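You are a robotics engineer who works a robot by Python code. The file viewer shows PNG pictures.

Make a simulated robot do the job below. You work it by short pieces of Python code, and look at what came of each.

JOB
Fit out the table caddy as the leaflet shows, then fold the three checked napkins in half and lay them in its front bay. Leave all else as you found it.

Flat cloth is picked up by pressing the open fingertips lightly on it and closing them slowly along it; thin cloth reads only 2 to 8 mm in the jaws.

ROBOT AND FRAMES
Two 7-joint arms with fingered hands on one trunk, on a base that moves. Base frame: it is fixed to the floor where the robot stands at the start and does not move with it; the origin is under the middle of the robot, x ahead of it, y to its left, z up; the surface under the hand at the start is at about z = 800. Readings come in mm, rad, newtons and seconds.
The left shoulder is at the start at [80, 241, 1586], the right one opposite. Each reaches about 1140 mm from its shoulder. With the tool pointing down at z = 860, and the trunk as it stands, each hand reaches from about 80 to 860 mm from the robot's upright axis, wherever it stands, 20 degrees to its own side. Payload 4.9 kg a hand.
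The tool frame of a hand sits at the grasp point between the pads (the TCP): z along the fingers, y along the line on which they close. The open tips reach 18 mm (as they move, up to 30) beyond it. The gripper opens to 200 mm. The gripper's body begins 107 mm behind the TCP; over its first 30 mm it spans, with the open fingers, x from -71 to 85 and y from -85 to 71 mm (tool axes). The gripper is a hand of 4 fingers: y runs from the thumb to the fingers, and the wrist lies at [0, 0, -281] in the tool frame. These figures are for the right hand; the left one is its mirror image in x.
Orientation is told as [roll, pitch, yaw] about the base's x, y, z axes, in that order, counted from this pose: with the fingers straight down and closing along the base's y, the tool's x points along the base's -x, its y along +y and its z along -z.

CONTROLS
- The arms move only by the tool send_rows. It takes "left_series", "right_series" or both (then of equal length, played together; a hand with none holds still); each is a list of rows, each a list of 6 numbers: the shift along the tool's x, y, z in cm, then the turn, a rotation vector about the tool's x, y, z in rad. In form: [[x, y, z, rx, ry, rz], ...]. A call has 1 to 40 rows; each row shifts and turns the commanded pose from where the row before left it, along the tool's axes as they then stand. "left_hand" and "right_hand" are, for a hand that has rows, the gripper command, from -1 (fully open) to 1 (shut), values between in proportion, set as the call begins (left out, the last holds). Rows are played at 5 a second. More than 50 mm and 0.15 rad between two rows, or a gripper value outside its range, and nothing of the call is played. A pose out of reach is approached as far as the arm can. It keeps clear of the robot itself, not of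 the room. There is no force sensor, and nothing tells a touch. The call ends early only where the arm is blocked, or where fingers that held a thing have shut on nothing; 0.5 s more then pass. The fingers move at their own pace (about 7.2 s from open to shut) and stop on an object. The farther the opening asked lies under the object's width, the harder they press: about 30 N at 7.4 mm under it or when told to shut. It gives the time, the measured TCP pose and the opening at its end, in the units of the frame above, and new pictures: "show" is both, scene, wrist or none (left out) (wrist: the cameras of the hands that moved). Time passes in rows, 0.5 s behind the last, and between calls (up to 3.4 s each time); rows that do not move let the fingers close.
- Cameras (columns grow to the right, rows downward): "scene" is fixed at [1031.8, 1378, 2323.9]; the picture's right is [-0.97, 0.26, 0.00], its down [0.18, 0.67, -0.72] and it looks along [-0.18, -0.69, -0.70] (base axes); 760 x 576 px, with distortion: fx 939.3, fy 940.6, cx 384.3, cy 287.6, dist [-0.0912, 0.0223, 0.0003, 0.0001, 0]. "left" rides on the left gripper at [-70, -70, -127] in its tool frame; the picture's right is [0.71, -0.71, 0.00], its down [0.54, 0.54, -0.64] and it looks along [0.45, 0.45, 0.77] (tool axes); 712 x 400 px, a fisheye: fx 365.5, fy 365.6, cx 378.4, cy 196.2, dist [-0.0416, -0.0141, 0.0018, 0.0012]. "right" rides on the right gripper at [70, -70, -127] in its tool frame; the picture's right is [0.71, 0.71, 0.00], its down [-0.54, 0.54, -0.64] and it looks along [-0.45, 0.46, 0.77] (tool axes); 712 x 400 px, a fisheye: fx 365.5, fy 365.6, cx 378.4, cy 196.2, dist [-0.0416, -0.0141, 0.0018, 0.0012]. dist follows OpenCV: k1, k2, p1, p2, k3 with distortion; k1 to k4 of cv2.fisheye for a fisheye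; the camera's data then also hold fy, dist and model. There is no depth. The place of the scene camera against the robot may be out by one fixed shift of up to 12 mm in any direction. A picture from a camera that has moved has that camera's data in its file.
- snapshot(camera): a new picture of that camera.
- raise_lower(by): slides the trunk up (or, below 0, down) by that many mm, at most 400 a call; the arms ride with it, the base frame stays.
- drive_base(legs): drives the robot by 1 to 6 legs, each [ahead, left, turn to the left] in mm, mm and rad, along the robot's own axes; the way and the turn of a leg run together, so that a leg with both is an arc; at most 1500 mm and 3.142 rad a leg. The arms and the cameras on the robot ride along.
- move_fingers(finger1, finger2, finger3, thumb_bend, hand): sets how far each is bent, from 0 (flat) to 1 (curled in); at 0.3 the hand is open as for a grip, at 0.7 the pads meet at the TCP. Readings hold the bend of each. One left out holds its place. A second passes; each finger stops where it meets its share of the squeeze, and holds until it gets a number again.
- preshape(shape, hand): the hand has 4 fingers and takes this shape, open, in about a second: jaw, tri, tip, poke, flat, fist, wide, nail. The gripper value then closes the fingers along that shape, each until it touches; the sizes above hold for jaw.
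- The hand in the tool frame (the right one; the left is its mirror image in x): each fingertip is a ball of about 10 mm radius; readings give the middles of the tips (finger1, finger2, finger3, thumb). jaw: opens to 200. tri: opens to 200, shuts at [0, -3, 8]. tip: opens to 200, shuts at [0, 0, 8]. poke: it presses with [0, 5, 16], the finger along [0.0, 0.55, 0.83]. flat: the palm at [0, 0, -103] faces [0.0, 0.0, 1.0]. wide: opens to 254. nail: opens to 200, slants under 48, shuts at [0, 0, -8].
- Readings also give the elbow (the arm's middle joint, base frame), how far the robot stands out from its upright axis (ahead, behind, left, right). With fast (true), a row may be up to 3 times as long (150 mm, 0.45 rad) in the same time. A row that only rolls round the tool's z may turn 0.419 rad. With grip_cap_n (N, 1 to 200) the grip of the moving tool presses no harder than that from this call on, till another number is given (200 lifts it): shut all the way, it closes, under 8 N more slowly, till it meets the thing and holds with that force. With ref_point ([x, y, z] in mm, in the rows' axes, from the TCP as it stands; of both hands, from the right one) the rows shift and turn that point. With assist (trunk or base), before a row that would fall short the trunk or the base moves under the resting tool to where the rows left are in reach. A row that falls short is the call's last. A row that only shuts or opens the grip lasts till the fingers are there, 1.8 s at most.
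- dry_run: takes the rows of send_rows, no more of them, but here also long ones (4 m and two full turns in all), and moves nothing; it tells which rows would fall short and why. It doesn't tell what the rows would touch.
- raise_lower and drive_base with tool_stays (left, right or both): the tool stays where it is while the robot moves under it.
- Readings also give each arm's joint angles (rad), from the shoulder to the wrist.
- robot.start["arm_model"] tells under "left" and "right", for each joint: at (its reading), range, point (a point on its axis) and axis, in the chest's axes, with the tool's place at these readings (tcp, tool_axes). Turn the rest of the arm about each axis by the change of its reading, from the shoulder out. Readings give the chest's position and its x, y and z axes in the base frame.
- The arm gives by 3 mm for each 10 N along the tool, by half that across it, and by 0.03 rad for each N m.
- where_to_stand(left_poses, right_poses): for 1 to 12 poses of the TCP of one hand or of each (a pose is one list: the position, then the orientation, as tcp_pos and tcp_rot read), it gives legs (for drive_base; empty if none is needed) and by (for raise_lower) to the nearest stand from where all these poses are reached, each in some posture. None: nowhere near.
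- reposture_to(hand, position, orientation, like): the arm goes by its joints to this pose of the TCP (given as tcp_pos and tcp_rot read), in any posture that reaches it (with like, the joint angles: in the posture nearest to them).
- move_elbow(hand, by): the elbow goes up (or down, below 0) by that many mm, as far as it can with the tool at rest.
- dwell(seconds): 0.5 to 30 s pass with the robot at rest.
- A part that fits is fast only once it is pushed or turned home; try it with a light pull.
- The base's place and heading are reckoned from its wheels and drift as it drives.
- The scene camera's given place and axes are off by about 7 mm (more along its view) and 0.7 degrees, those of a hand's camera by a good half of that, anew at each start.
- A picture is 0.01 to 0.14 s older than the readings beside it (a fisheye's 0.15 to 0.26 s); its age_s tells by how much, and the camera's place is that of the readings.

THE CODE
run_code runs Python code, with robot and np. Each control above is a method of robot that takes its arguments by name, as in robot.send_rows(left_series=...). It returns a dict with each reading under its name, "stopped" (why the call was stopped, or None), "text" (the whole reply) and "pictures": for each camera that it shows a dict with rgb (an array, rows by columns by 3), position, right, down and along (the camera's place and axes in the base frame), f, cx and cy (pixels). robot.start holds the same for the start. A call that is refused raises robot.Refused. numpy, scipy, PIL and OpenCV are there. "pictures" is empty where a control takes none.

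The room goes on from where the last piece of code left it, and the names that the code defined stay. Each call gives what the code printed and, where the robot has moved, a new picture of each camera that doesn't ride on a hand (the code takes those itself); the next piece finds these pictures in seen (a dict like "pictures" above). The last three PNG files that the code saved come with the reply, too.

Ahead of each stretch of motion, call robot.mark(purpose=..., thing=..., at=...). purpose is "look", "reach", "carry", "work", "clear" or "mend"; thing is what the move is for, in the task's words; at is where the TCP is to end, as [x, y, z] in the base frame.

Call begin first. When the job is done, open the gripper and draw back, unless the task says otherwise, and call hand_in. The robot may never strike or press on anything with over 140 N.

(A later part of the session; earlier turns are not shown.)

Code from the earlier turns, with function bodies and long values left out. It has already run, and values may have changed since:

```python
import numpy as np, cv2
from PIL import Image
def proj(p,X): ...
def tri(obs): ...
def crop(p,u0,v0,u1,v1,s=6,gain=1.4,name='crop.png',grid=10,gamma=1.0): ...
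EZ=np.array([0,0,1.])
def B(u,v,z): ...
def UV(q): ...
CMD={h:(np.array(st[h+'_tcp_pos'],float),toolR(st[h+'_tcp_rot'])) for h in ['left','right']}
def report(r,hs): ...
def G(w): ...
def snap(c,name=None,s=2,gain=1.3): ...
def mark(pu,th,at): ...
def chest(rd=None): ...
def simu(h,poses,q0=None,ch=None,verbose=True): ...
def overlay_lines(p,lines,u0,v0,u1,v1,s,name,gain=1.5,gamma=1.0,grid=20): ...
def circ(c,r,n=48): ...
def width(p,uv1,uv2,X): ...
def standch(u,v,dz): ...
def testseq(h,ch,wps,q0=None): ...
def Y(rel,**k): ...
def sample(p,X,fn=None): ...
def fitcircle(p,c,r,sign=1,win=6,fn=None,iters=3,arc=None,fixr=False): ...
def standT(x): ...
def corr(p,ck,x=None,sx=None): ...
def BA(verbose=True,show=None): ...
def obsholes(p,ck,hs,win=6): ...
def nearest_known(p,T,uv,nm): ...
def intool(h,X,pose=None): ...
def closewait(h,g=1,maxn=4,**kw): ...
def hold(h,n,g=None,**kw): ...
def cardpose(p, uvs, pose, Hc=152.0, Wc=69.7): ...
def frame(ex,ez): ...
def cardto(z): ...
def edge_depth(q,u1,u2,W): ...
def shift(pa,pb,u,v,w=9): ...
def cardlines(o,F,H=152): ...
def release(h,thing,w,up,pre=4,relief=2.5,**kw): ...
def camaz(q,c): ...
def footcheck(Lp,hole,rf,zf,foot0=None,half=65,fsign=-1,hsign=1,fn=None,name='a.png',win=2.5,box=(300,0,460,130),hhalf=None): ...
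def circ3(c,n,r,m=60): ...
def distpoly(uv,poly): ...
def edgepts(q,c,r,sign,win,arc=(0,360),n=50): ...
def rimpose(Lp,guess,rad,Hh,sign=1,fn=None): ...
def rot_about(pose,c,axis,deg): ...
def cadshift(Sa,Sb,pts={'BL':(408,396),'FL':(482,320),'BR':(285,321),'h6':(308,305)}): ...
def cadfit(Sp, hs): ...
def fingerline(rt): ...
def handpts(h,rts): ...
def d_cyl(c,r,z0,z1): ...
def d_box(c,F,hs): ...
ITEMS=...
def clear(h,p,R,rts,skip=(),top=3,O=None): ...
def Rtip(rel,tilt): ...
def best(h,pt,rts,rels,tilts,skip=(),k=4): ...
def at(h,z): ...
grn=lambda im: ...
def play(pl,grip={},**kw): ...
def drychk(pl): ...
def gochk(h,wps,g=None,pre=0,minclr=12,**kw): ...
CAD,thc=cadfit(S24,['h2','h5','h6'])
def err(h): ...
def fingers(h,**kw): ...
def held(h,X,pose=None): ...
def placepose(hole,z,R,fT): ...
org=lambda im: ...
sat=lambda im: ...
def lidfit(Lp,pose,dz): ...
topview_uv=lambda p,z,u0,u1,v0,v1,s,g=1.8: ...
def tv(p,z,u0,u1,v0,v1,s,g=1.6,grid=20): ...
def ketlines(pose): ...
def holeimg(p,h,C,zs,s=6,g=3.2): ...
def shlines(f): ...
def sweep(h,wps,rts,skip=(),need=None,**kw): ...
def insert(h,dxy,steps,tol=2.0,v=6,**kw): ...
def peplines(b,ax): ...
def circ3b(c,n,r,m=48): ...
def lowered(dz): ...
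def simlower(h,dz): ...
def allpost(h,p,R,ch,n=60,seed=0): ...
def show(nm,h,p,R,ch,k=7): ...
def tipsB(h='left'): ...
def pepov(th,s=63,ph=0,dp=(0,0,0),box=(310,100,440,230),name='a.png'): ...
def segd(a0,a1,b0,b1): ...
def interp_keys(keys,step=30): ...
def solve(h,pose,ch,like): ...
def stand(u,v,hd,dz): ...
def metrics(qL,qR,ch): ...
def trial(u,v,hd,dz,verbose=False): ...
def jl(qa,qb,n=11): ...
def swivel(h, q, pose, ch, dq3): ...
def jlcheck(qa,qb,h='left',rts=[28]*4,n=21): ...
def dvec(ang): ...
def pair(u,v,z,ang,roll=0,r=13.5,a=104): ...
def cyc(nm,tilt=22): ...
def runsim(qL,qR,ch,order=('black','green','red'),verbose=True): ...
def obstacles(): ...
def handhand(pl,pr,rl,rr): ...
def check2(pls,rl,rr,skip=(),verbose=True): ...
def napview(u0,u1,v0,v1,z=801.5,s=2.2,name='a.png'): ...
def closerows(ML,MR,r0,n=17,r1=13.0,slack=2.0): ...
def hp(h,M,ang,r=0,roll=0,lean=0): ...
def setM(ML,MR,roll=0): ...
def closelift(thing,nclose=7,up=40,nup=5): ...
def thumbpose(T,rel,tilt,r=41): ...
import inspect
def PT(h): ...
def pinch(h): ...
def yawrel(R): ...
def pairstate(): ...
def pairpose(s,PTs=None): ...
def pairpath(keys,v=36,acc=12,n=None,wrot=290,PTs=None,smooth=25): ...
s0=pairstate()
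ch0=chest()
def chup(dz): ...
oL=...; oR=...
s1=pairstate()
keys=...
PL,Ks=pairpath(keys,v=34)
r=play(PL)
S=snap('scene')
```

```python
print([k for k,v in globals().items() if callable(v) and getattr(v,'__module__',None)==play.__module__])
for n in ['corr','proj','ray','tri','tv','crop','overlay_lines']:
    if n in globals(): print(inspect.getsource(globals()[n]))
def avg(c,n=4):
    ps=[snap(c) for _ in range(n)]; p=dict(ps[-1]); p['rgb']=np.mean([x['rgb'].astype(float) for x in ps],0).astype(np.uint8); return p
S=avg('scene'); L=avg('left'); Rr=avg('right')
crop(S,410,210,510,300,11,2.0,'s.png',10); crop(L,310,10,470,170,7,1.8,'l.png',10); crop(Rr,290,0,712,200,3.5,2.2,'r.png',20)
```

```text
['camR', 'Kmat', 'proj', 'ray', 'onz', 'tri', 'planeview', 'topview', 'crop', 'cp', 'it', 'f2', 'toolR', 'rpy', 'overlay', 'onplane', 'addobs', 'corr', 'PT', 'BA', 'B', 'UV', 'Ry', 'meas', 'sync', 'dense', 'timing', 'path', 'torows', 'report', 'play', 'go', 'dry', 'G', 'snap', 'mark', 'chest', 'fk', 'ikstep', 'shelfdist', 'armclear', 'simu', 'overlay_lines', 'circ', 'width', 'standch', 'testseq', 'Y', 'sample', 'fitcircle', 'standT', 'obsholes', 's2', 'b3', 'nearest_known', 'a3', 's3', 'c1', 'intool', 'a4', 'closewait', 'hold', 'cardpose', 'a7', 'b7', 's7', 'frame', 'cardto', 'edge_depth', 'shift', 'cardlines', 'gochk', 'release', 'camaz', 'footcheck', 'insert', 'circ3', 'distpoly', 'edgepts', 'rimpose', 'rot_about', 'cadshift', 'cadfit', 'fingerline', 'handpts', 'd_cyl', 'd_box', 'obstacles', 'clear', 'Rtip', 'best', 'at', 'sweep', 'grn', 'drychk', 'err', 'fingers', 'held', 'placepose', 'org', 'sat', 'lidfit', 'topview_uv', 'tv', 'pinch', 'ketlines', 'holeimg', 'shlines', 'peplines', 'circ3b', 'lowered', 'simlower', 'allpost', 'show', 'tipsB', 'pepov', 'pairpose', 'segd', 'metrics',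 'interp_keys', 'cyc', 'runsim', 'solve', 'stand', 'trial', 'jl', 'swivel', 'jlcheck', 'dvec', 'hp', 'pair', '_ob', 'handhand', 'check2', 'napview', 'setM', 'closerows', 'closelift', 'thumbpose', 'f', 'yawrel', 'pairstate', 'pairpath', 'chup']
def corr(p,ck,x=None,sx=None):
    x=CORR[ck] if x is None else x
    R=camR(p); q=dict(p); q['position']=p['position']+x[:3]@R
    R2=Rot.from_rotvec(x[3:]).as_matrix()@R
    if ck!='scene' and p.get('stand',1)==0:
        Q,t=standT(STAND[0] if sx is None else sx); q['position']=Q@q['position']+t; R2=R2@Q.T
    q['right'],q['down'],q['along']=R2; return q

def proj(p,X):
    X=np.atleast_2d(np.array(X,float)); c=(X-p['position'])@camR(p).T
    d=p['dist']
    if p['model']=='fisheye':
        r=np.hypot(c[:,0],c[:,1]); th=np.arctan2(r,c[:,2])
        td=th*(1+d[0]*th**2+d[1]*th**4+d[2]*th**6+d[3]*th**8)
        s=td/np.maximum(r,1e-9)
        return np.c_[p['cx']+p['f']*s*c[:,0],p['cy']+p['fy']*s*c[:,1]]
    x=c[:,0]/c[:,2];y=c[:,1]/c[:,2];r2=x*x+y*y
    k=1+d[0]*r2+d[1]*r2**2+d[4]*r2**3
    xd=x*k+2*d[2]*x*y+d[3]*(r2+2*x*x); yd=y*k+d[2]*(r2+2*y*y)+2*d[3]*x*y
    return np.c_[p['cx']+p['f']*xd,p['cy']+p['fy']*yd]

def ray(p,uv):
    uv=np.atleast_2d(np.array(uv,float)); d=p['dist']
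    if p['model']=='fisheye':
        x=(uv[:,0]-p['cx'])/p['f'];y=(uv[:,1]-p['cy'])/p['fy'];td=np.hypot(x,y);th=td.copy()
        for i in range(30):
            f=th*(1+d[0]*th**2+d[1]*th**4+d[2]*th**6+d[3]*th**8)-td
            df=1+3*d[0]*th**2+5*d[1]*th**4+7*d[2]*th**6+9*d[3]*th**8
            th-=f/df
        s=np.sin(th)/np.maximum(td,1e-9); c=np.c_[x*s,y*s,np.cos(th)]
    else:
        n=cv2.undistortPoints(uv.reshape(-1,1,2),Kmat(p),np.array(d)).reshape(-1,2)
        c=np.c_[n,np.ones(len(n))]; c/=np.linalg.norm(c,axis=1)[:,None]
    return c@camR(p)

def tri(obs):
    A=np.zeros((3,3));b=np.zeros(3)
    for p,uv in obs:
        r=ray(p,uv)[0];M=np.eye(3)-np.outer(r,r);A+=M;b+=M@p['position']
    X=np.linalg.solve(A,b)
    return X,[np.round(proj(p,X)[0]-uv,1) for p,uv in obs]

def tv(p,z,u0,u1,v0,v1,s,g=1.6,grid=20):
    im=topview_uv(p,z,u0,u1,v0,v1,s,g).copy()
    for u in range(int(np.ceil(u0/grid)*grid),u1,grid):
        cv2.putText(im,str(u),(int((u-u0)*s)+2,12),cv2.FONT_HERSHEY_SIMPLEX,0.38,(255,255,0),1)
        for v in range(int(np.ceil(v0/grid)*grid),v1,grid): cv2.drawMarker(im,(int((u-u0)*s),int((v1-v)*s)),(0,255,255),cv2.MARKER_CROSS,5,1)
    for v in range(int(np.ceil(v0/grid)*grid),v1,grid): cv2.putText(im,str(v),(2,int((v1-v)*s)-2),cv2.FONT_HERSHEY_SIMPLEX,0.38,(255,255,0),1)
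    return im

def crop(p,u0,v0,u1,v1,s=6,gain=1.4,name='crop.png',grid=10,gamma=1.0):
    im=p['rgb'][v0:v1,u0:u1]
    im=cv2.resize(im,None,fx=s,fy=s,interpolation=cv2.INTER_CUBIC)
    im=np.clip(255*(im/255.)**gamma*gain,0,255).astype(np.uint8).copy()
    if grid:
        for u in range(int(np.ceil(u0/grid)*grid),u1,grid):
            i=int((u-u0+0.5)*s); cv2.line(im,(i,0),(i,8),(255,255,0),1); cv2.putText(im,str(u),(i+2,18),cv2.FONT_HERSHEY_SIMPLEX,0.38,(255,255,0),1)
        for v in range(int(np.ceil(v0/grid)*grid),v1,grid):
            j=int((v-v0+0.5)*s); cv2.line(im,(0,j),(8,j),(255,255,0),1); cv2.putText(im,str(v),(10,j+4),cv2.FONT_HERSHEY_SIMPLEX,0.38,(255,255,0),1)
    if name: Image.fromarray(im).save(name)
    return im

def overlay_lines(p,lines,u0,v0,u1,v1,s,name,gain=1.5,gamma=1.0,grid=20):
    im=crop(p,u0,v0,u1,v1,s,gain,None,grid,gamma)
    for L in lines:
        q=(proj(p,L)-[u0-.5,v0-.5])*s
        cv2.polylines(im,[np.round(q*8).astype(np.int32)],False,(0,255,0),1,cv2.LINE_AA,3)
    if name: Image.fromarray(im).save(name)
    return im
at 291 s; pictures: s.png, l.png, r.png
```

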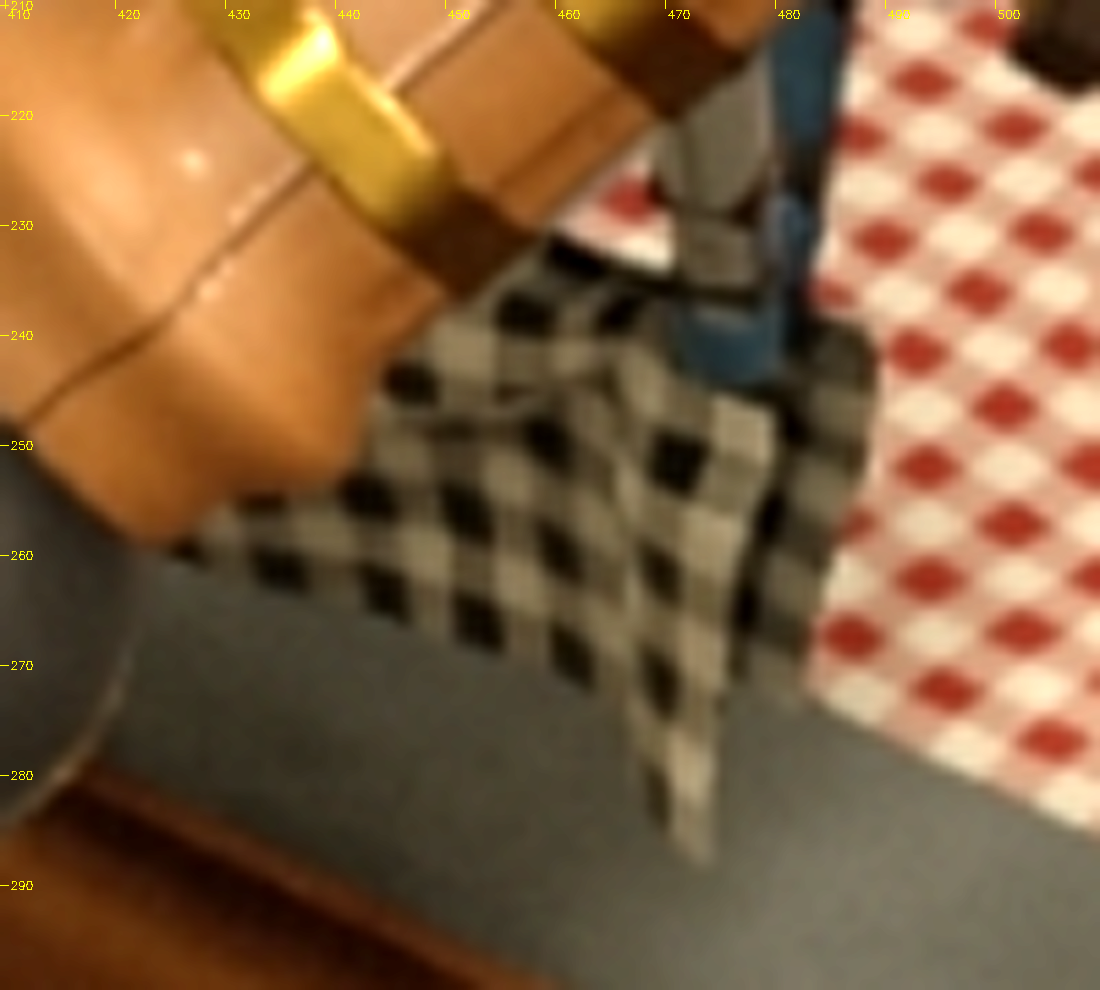

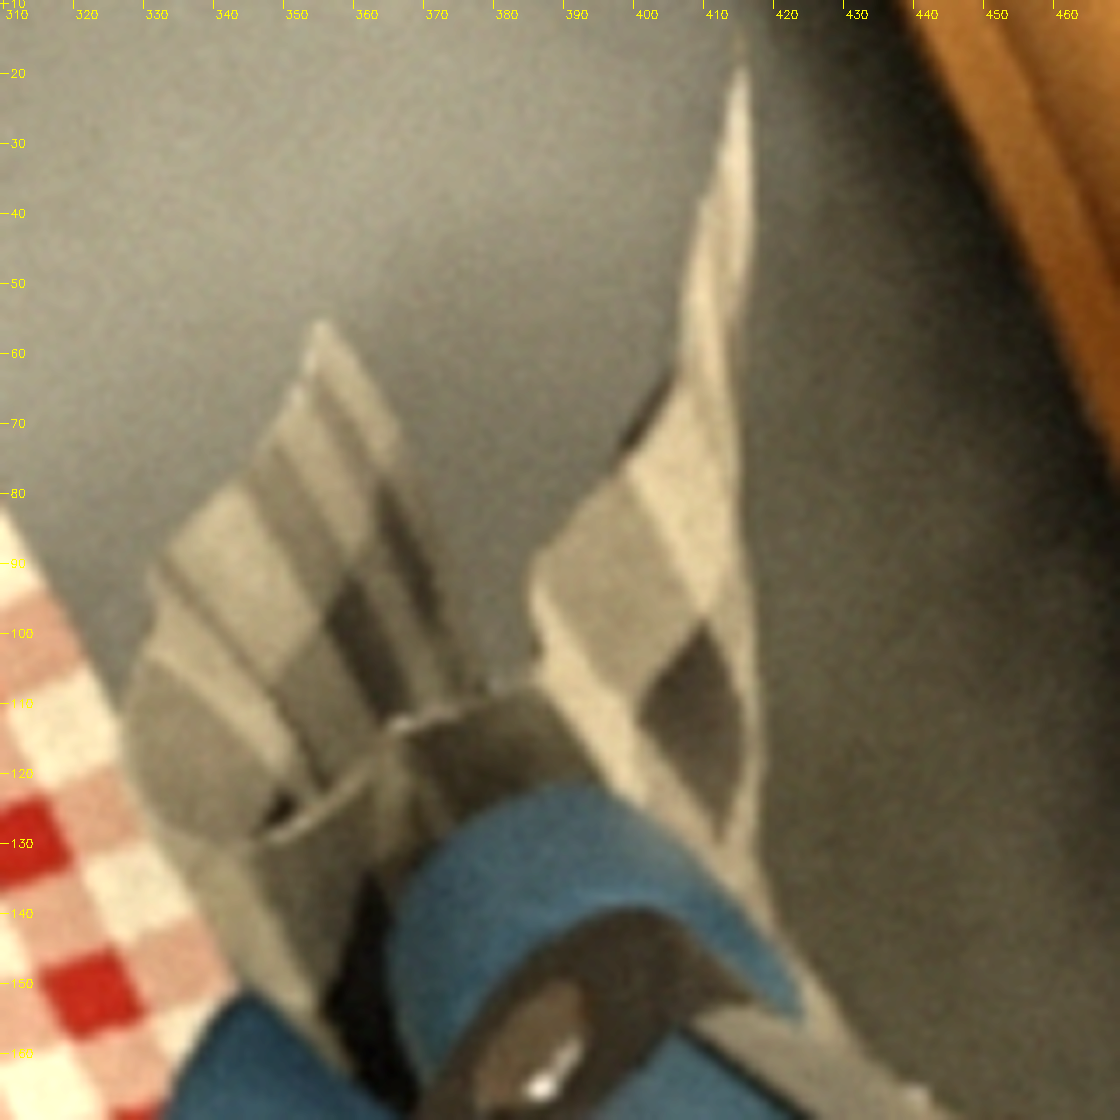

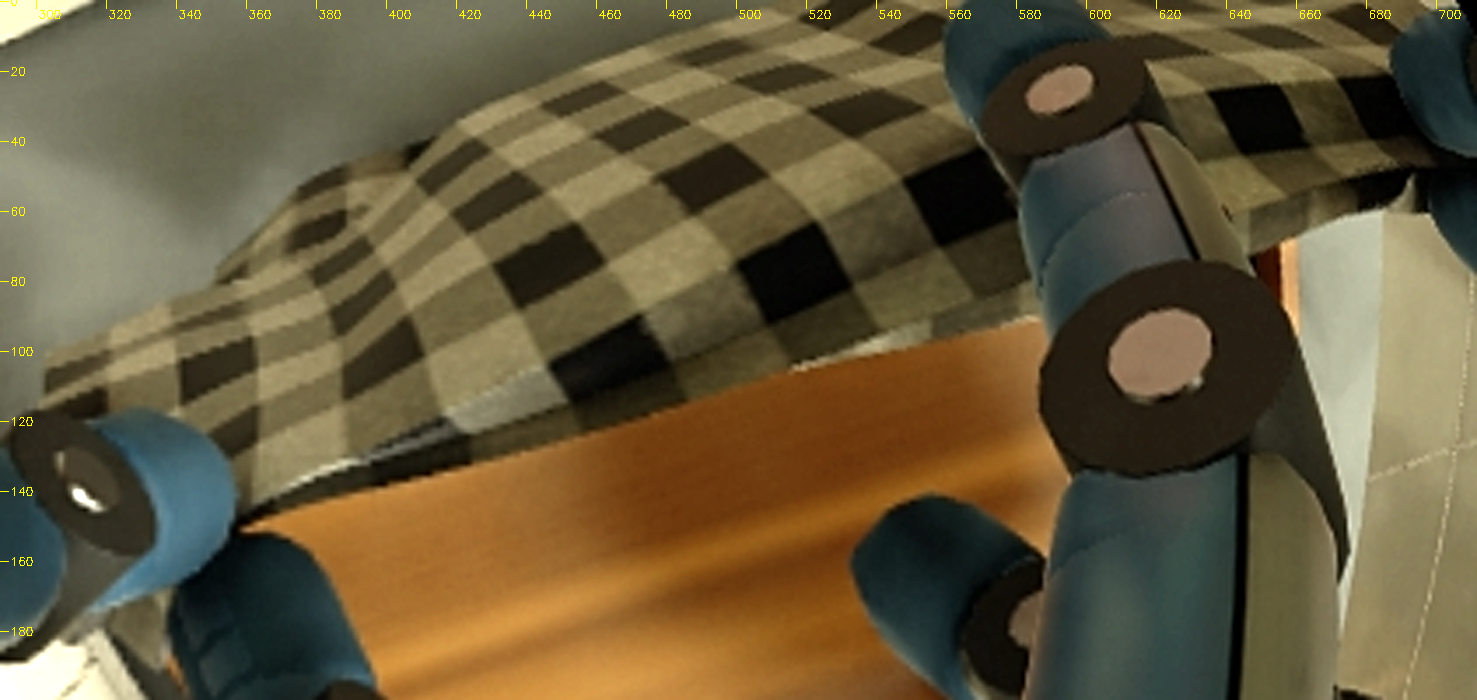

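```python
Sc=corr(S,'scene'); Lc=corr(L,'left'); Rc=corr(Rr,'right')
for a,b in (((473.5,288.3),(415.5,15)),((481.5,274),(355.5,55))):
    X,e=tri([(Sc,a),(Lc,b)]); print(UV(X).round(1),e)
print(UV(tipsB('left')).round(),UV(tipsB('right')).round())
def vplane(p,u_at408,ang,t0,t1,z0,z1,s=3,g=2.0):
    t=np.arange(t0,t1,1/s); z=np.arange(z1,z0,-1/s); T,Z=np.meshgrid(t,z)
    X=B(u_at408,408,0)+T.reshape(-1,1)*dvec(ang)+Z.reshape(-1,1)*EZ
    q=proj(p,X).astype(np.float32); im=cv2.remap(p['rgb'],q[:,0].reshape(T.shape),q[:,1].reshape(T.shape),cv2.INTER_CUBIC)
    im=np.clip(im*g,0,255).astype(np.uint8).copy()
    for zz in range(z0,z1,20):
        cv2.putText(im,str(zz),(2,int((z1-zz)*s)),cv2.FONT_HERSHEY_SIMPLEX,0.4,(255,255,0),1)
        for tt in range(t0,t1,20): cv2.drawMarker(im,(int((tt-t0)*s),int((z1-zz)*s)),(0,255,255),cv2.MARKER_CROSS,5,1)
    for tt in range(t0,t1,20): cv2.putText(im,str(408+tt),(int((tt-t0)*s),12),cv2.FONT_HERSHEY_SIMPLEX,0.4,(255,255,0),1)
    return im
Image.fromarray(np.vstack([vplane(Rc,-324,93,-168,172,800,980),vplane(Sc,-338,93,-168,172,800,980)])).save('a.png')
```

```text
[-364.6  283.2  855.2] [array([0.1, 0. ]), array([0.2, 0.2])]
[-316.5  293.9  856.9] [array([0.7, 0.2]), array([1.9, 1.6])]
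[[-285.  199.  970.]
 [-315.  311.  964.]
 [-364.  418.  972.]
 [-332.  306.  966.]] [[-306.  393.  962.]
 [-346.  505.  964.]
 [-399.  605.  963.]
 [-329.  510.  961.]]
at 291 s; pictures: a.png
```

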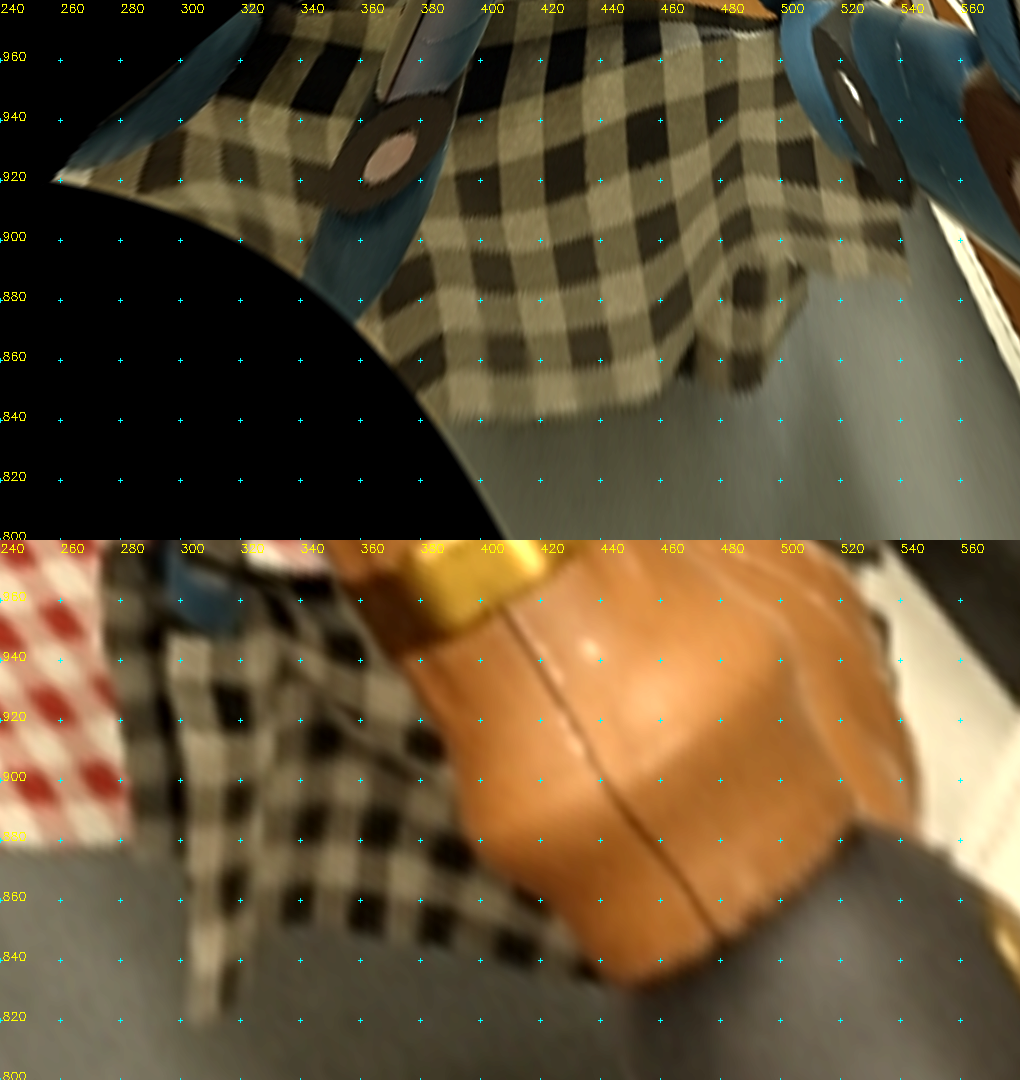

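```python
s0=pairstate(); print(s0.round(1)); O=obstacles(); print(O.keys()); print(CAD, ITEMS)
for u,z,roll in ((-521,845,12),(-528,840,20),(-532,835,25),(-535,832,30),(-535,828,35)):
    s=np.array([u,400,z,93,roll,99,107,-69,0]); pp=pairpose(s)
    print((u,z,roll))
    print('  shut',clear('left',*pp['left'],[116,10,116,10],(),2,O),clear('right',*pp['right'],[116,0,116,26],(),2,O))
    print('  open',clear('left',*pp['left'],[None,28,None,28],(),2,O),clear('right',*pp['right'],[None,28,None,28],(),2,O),handhand(pp['left'],pp['right'],[None,28,None,28],[None,28,None,28]))
```

```text
[-330.5  408.   964.1   93.7    0.    99.1  106.3  -69.7   -0.2]
dict_keys(['card', 'block', 'frontwall', 'wallL', 'wallR', 'table', 'leaflet', 'wall', 'shelf', 'holder', 'tin', 'pot', 'potknob', 'ket', 'ket2', 'nozzle', 'salt', 'saltdome', 'pep', 'pepdome', 'must', 'shirts', 'mat'])
{'h1': array([646.43449273, 135.84739737, 831.06392185]), 'h2': array([692.85869547,  76.81139925, 830.9161468 ]), 'h3': array([732.41631473,  26.33900335, 830.88222523]), 'h4': array([765.78614313, -16.36990603, 830.83003627]), 'h5': array([797.28964743, -56.56909149, 830.92289393]), 'h6': array([823.97951543, -90.66646362, 830.88406682]), 's_l': array([748.57329776,  90.73176282, 830.79966402]), 's_r': array([793.71116015,  33.35797729, 830.86824941]), 'cFR': array([ 663.26581482, -245.62876503,  822.03566145]), 'cML': array([589.26018714, 139.83483059, 830.59757683]), 'cBR': array([889.43900882, -67.25332767, 830.87647315])} {'tin': (array([647.06893635, 136.98559127, 830.76397698]), 29.3, 919), 'pot': (array([692.40081459,  75.77228703, 870.        ]), 27, 875), 'potknob': (array([692.40081459,  75.77228703, 870.        ]), 8, 891), 'ket': (array([732.41631473,  26.33900335, 830.88222523]), 19.9, 895), 'ket2':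 (array([732.41631473,  26.33900335, 830.88222523]), 15, 905), 'nozzle': (array([732.41631473,  26.33900335, 830.88222523]), 9.3, 940), 'salt': (array([765.78614313, -16.36990603, 830.83003627]), 17, 879), 'saltdome': (array([765.78614313, -16.36990603, 830.83003627]), 11, 888), 'pep': (array([797.28964743, -56.56909149, 830.92289393]), 17, 879), 'pepdome': (array([797.28964743, -56.56909149, 830.92289393]), 11, 888), 'must': (array([823.97951543, -90.66646362, 830.88406682]), 12, 885)}
(-521, 845, 12)
  shut [(10.2, 'tin', 'th'), (17.1, 'block', 'f3')] [(15.8, 'leaflet', 'f3'), (15.8, 'salt', 'f2')]
  open [(0.8, 'tin', 'th'), (19.2, 'block', 'th')] [(4.4, 'leaflet', 'f3'), (5.4, 'salt', 'f2')] (18.2, 'f3', 'f2')
(-528, 840, 20)
  shut [(12.9, 'tin', 'th'), (15.4, 'block', 'f3')] [(13.2, 'block', 'f2'), (16.0, 'salt', 'f2')]
  open [(4.1, 'tin', 'th'), (15.3, 'block', 'th')] [(4.9, 'salt', 'f2'), (5.8, 'leaflet', 'f3')] (18.2, 'f3', 'f2')
(-532, 835, 25)
  shut [(12.8, 'block', 'f3'), (14.8, 'table', 'f1')] [(8.5, 'block', 'f2'), (11.3, 'table', 'f1')]
  open [(7.0, 'tin', 'th'), (11.6, 'block', 'th')] [(4.7, 'salt', 'f2'), (5.6, 'leaflet', 'f3')] (18.2, 'f3', 'f2')
(-535, 832, 30)
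  shut [(9.1, 'table', 'f1'), (12.3, 'block', 'f3')] [(5.9, 'block', 'f2'), (6.4, 'table', 'f1')]
  open [(10.1, 'block', 'th'), (10.7, 'tin', 'th')] [(5.8, 'salt', 'f2'), (6.2, 'leaflet', 'f3')] (18.2, 'f3', 'f2')
(-535, 828, 35)
  shut [(2.5, 'table', 'f1'), (10.9, 'block', 'f3')] [(0.5, 'table', 'f1'), (5.1, 'block', 'f2')]
  open [(6.0, 'table', 'f2'), (8.9, 'block', 'th')] [(6.0, 'leaflet', 'f3'), (8.7, 'block', 'f2')] (18.2, 'f3', 'f2')
at 291 s; pictures: none, as the robot has not moved
```

```python
keys=[s0,[-385,403,940,93,4,99,107,-69,0],[-440,399,908,93,12,99,107,-69,0],[-495,397,870,93,21,99,107,-69,0],[-529,397,841,93,25,99,107,-69,0]]
PL,Ks=pairpath(keys,v=22,acc=8)
P2=check2(PL,[116,10,116,10],[116,0,116,26])
drychk(PL)
mark('carry','black checked napkin',PL['left'][-1][0])
r=play(PL)
print(r['left_fingertips'],r['right_fingertips'])
L=snap('left','l.png'); Rr=snap('right','r.png'); S=snap('scene'); crop(S,280,210,520,410,5,1.6,'s.png',20)
```

```text
rows 14 {'left': ((17.1, 'tin', 'th'), 13), 'right': ((14.6, 'block', 'f2'), 13)} hands ((23.3, 'f3', 'f1'), 0) 
 shelf 208 30 ikerr 0.0 arms/trunk [ 68. 189. 139.] 
 end [ 1.26  1.15 -2.51  2.21  0.54 -1.65  0.13] [-0.25  0.91 -1.49  1.09  1.06 -0.92 -0.64]
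left t 294.8 uvz [-520.   298.2  853.5] rpy [-23.7   7.3 143.9] err [ 0.1 -0.6  0.6] 0.38 w 0.0 bend [0.26, 0.66, 0.26, 0.7] elbow [-761.  195. 1284.] q [ 1.26  1.15 -2.52  2.22  0.53 -1.65  0.14]
right t 294.8 uvz [-545.7  489.3  850.9] rpy [ 23.4  -8.8 -32.5] err [-0.6  1.1 -1.7] 0.16 w 9.2 bend [0.26, 0.74, 0.26, 0.63] elbow [ -38.  392. 1225.] q [-0.25  0.91 -1.5   1.1   1.05 -0.92 -0.64]
[[-116.3, -0.3, 7.2], [-1.6, 10.2, 13.3], [115.8, 0.4, 6.2], [-0.1, -7.4, 11.4]] [[116.2, 0.0, 6.1], [-2.4, -8.0, 4.2], [-115.8, 0.5, 5.9], [-0.1, -24.4, 7.1]]
at 295 s; pictures: scene, l.png, r.png, s.png
```

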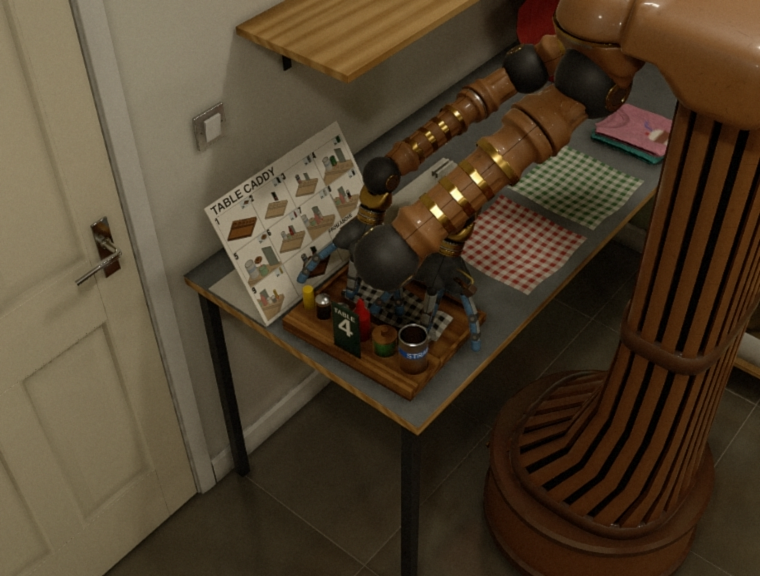

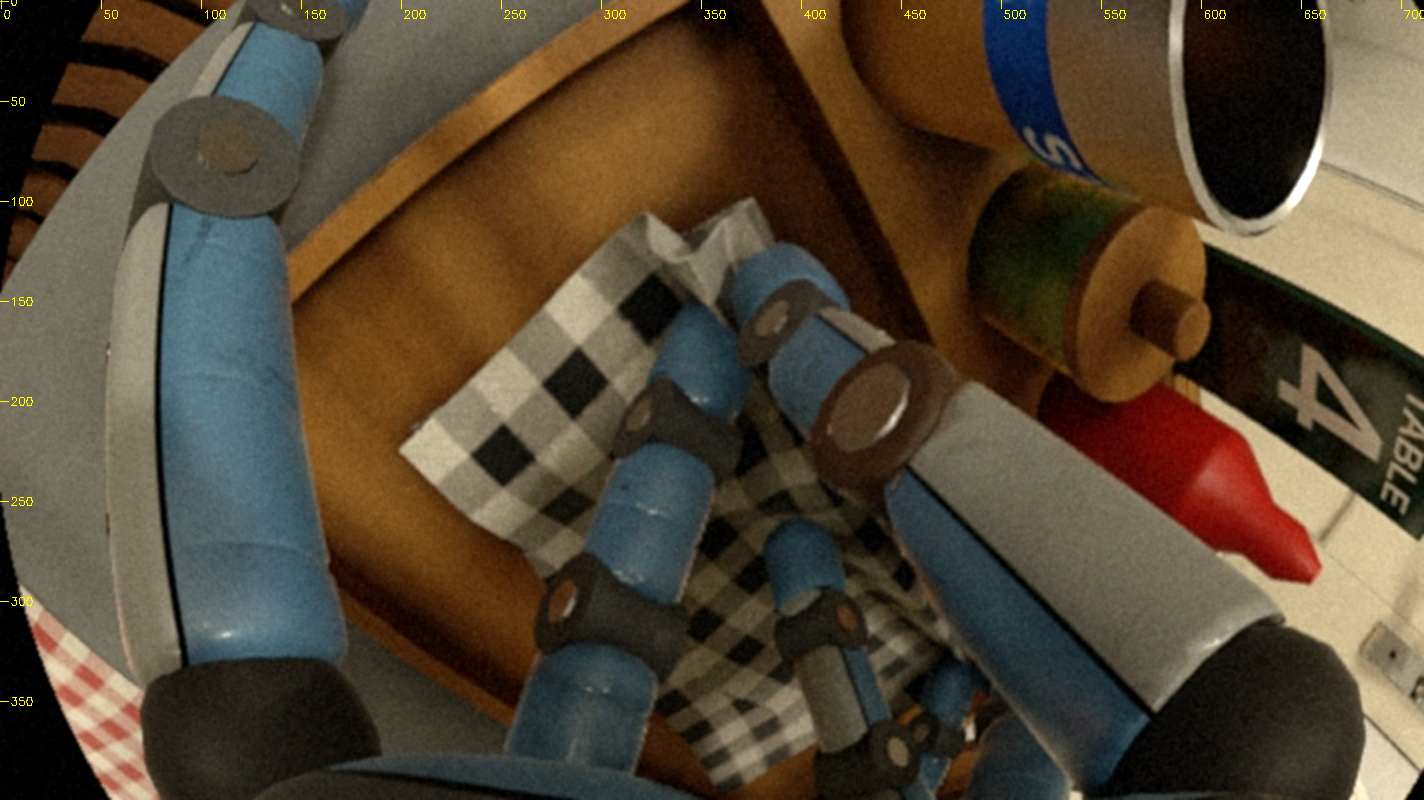

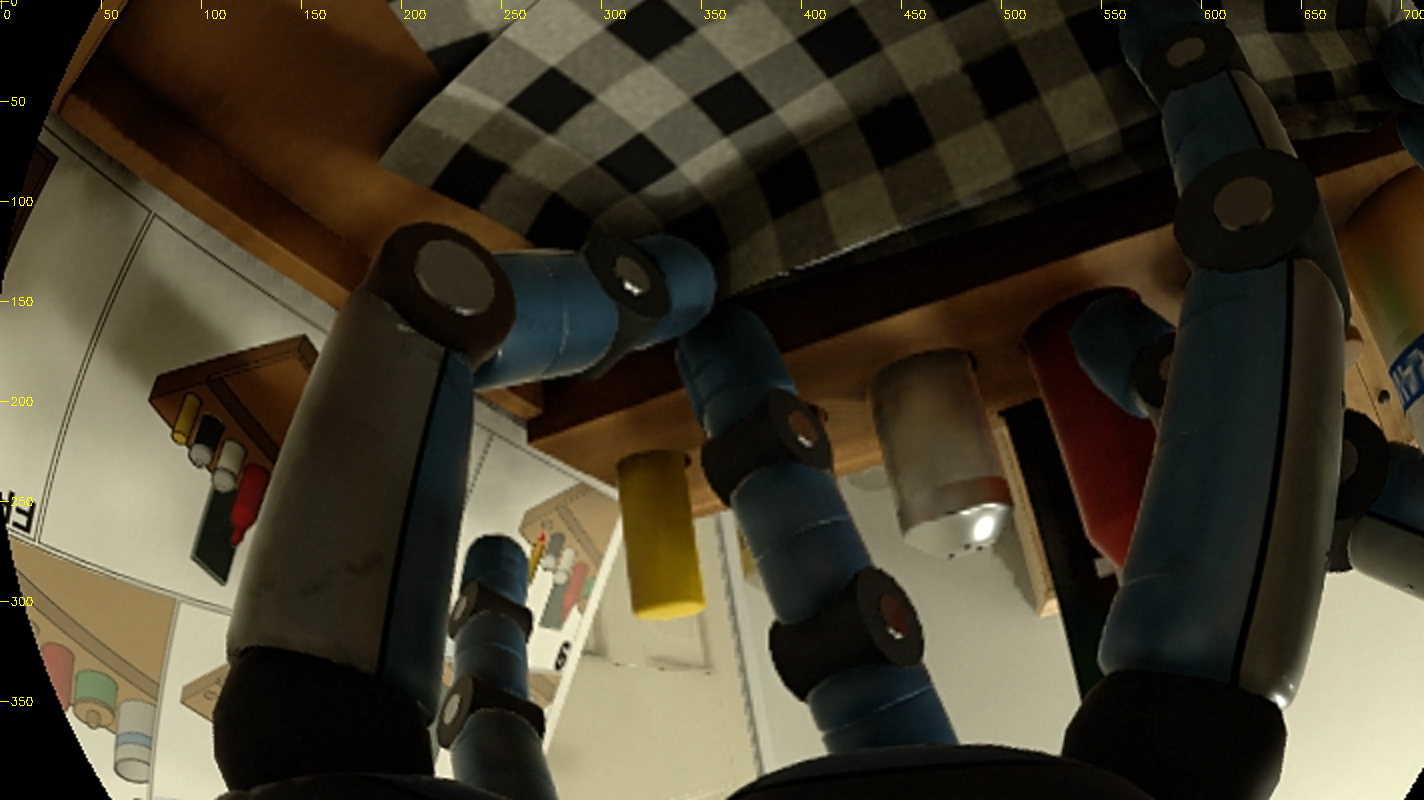

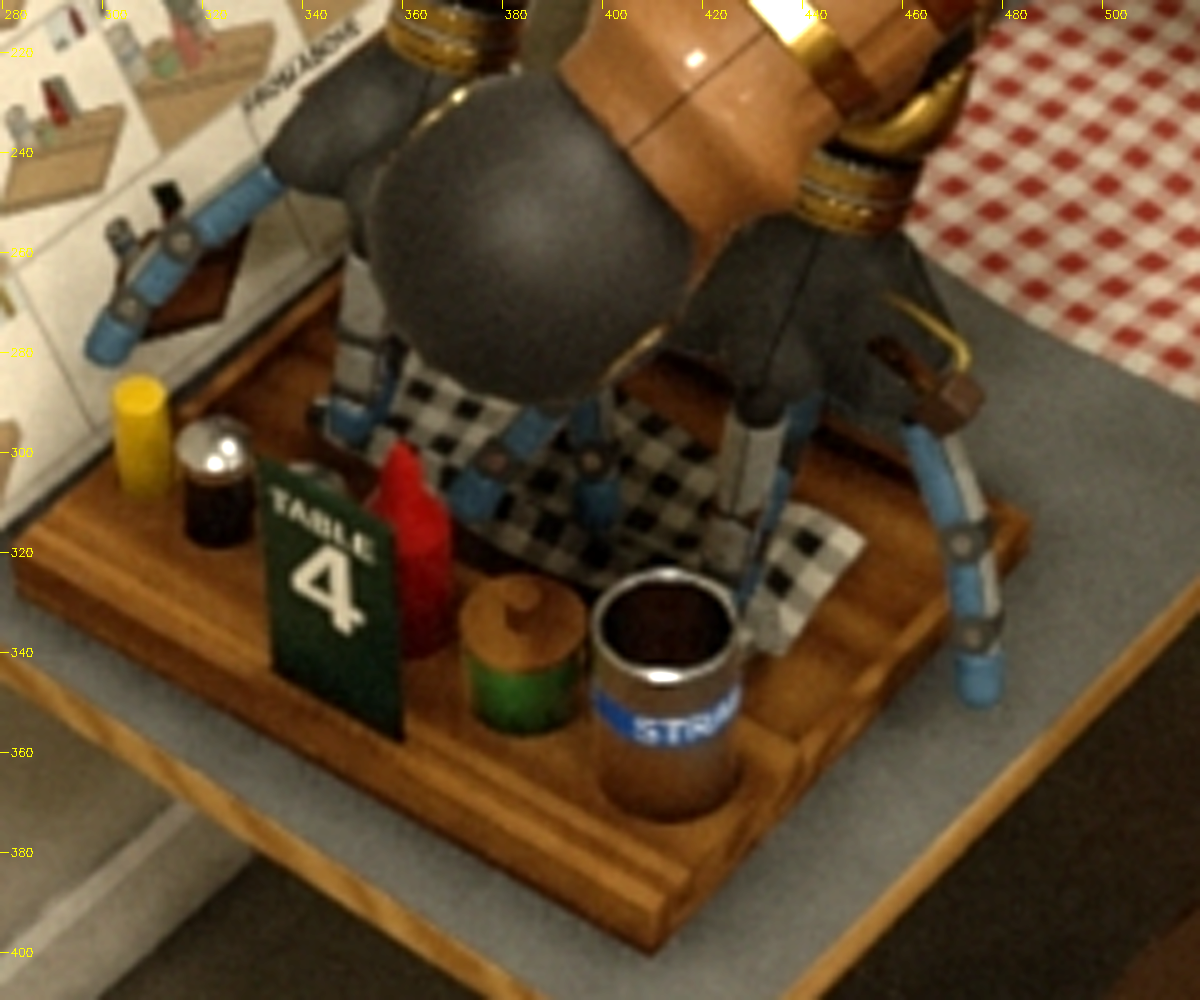

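```python
def bayview(z=810,s=2.6,name='a.png',cams=('left','right','scene'),g=2.0):
    ims=[]
    for k in cams:
        p={'left':L,'right':Rr,'scene':S}[k]; ims.append(tv(corr(p,k),z,-590,-370,220,600,s,g,20))
    Image.fromarray(np.hstack(ims)).save(name)
S=avg('scene'); L=avg('left'); Rr=avg('right'); bayview()
```

```text
at 295 s; pictures: a.png
```

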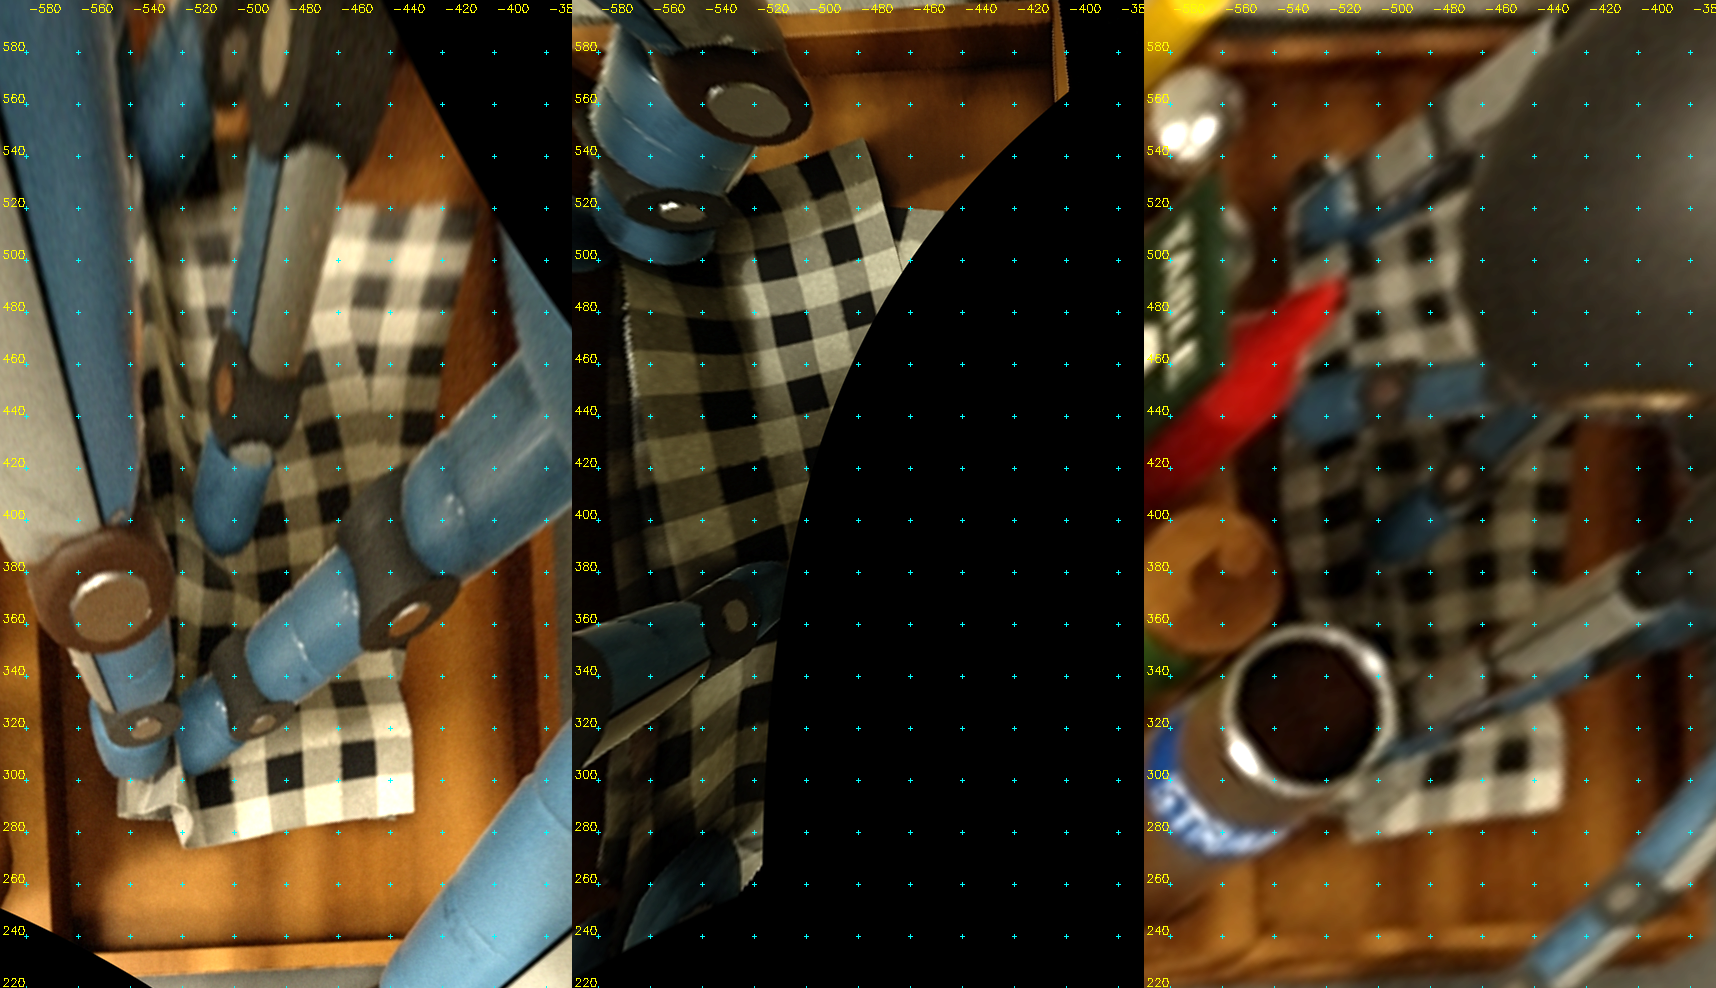

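```python
s0=pairstate(); PTs={h:PT(h) for h in CMD}
sA=np.array([-529,397,841,93,25,99,107,-69,0]); sB=np.array([-522,396,840,93,25,99,107,-69,0]); sC=np.array([-492,394,895,93,14,102,107,-69,0])
a=[pairpose(sA+(sB-sA)*t,PTs) for t in (0.5,0.85,1,1)]
PL2,_=pairpath([sB,(sB+sC)/2+[0,0,0,0,3,0,0,0,0],sC],v=20,acc=8,PTs=PTs)
PL={h:[x[h] for x in a]+PL2[h] for h in CMD}
P2=check2(PL,[None,28,None,28],[None,28,None,28])
drychk(PL)
mark('clear','black checked napkin',PL['left'][-1][0])
r=play(PL,{'left':G(36),'right':G(36)})
print(r['left_fingertips'],r['right_fingertips'])
S=avg('scene'); L=avg('left'); Rr=avg('right'); crop(L,0,0,712,400,2,1.4,'l.png',50); crop(Rr,0,0,712,400,2,1.8,'r.png',50); bayview()
```

```text
rows 11 {'left': ((12.2, 'tin', 'th'), 0), 'right': ((10.2, 'salt', 'f2'), 0)} hands ((18.1, 'f3', 'f2'), 0) 
 shelf 243 77 ikerr 0.0 arms/trunk [ 68. 214. 141.] 
 end [ 1.35  1.22 -2.44  2.38  0.62 -1.57  0.09] [-0.23  1.01 -1.53  1.21  1.07 -1.17 -0.52]
left t 297.3 uvz [-485.3  291.9  907.6] rpy [-13.    4.3 144.9] err [-0.1 -0.7  0.2] 0.47 w 36.0 bend [0.0, 0.63, 0.0, 0.63] elbow [-788.  163. 1315.] q [ 1.36  1.23 -2.45  2.39  0.61 -1.56  0.1 ]
right t 297.3 uvz [-511.1  488.5  901.6] rpy [ 13.2  -4.8 -31.6] err [-1.3  0.3 -2.4] 0.38 w 35.8 bend [0.0, 0.63, 0.0, 0.63] elbow [ -40.  418. 1260.] q [-0.23  1.01 -1.53  1.22  1.06 -1.18 -0.51]
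[[-146.0, -0.6, -13.9], [-0.1, 27.9, 9.0], [146.3, 0.0, -13.4], [-0.5, -27.7, 8.1]] [[146.1, 0.3, -14.4], [0.5, 28.7, 8.2], [-145.7, -0.1, -14.2], [-0.2, -27.9, 8.0]]
at 297 s; pictures: scene, l.png, r.png, a.png
```

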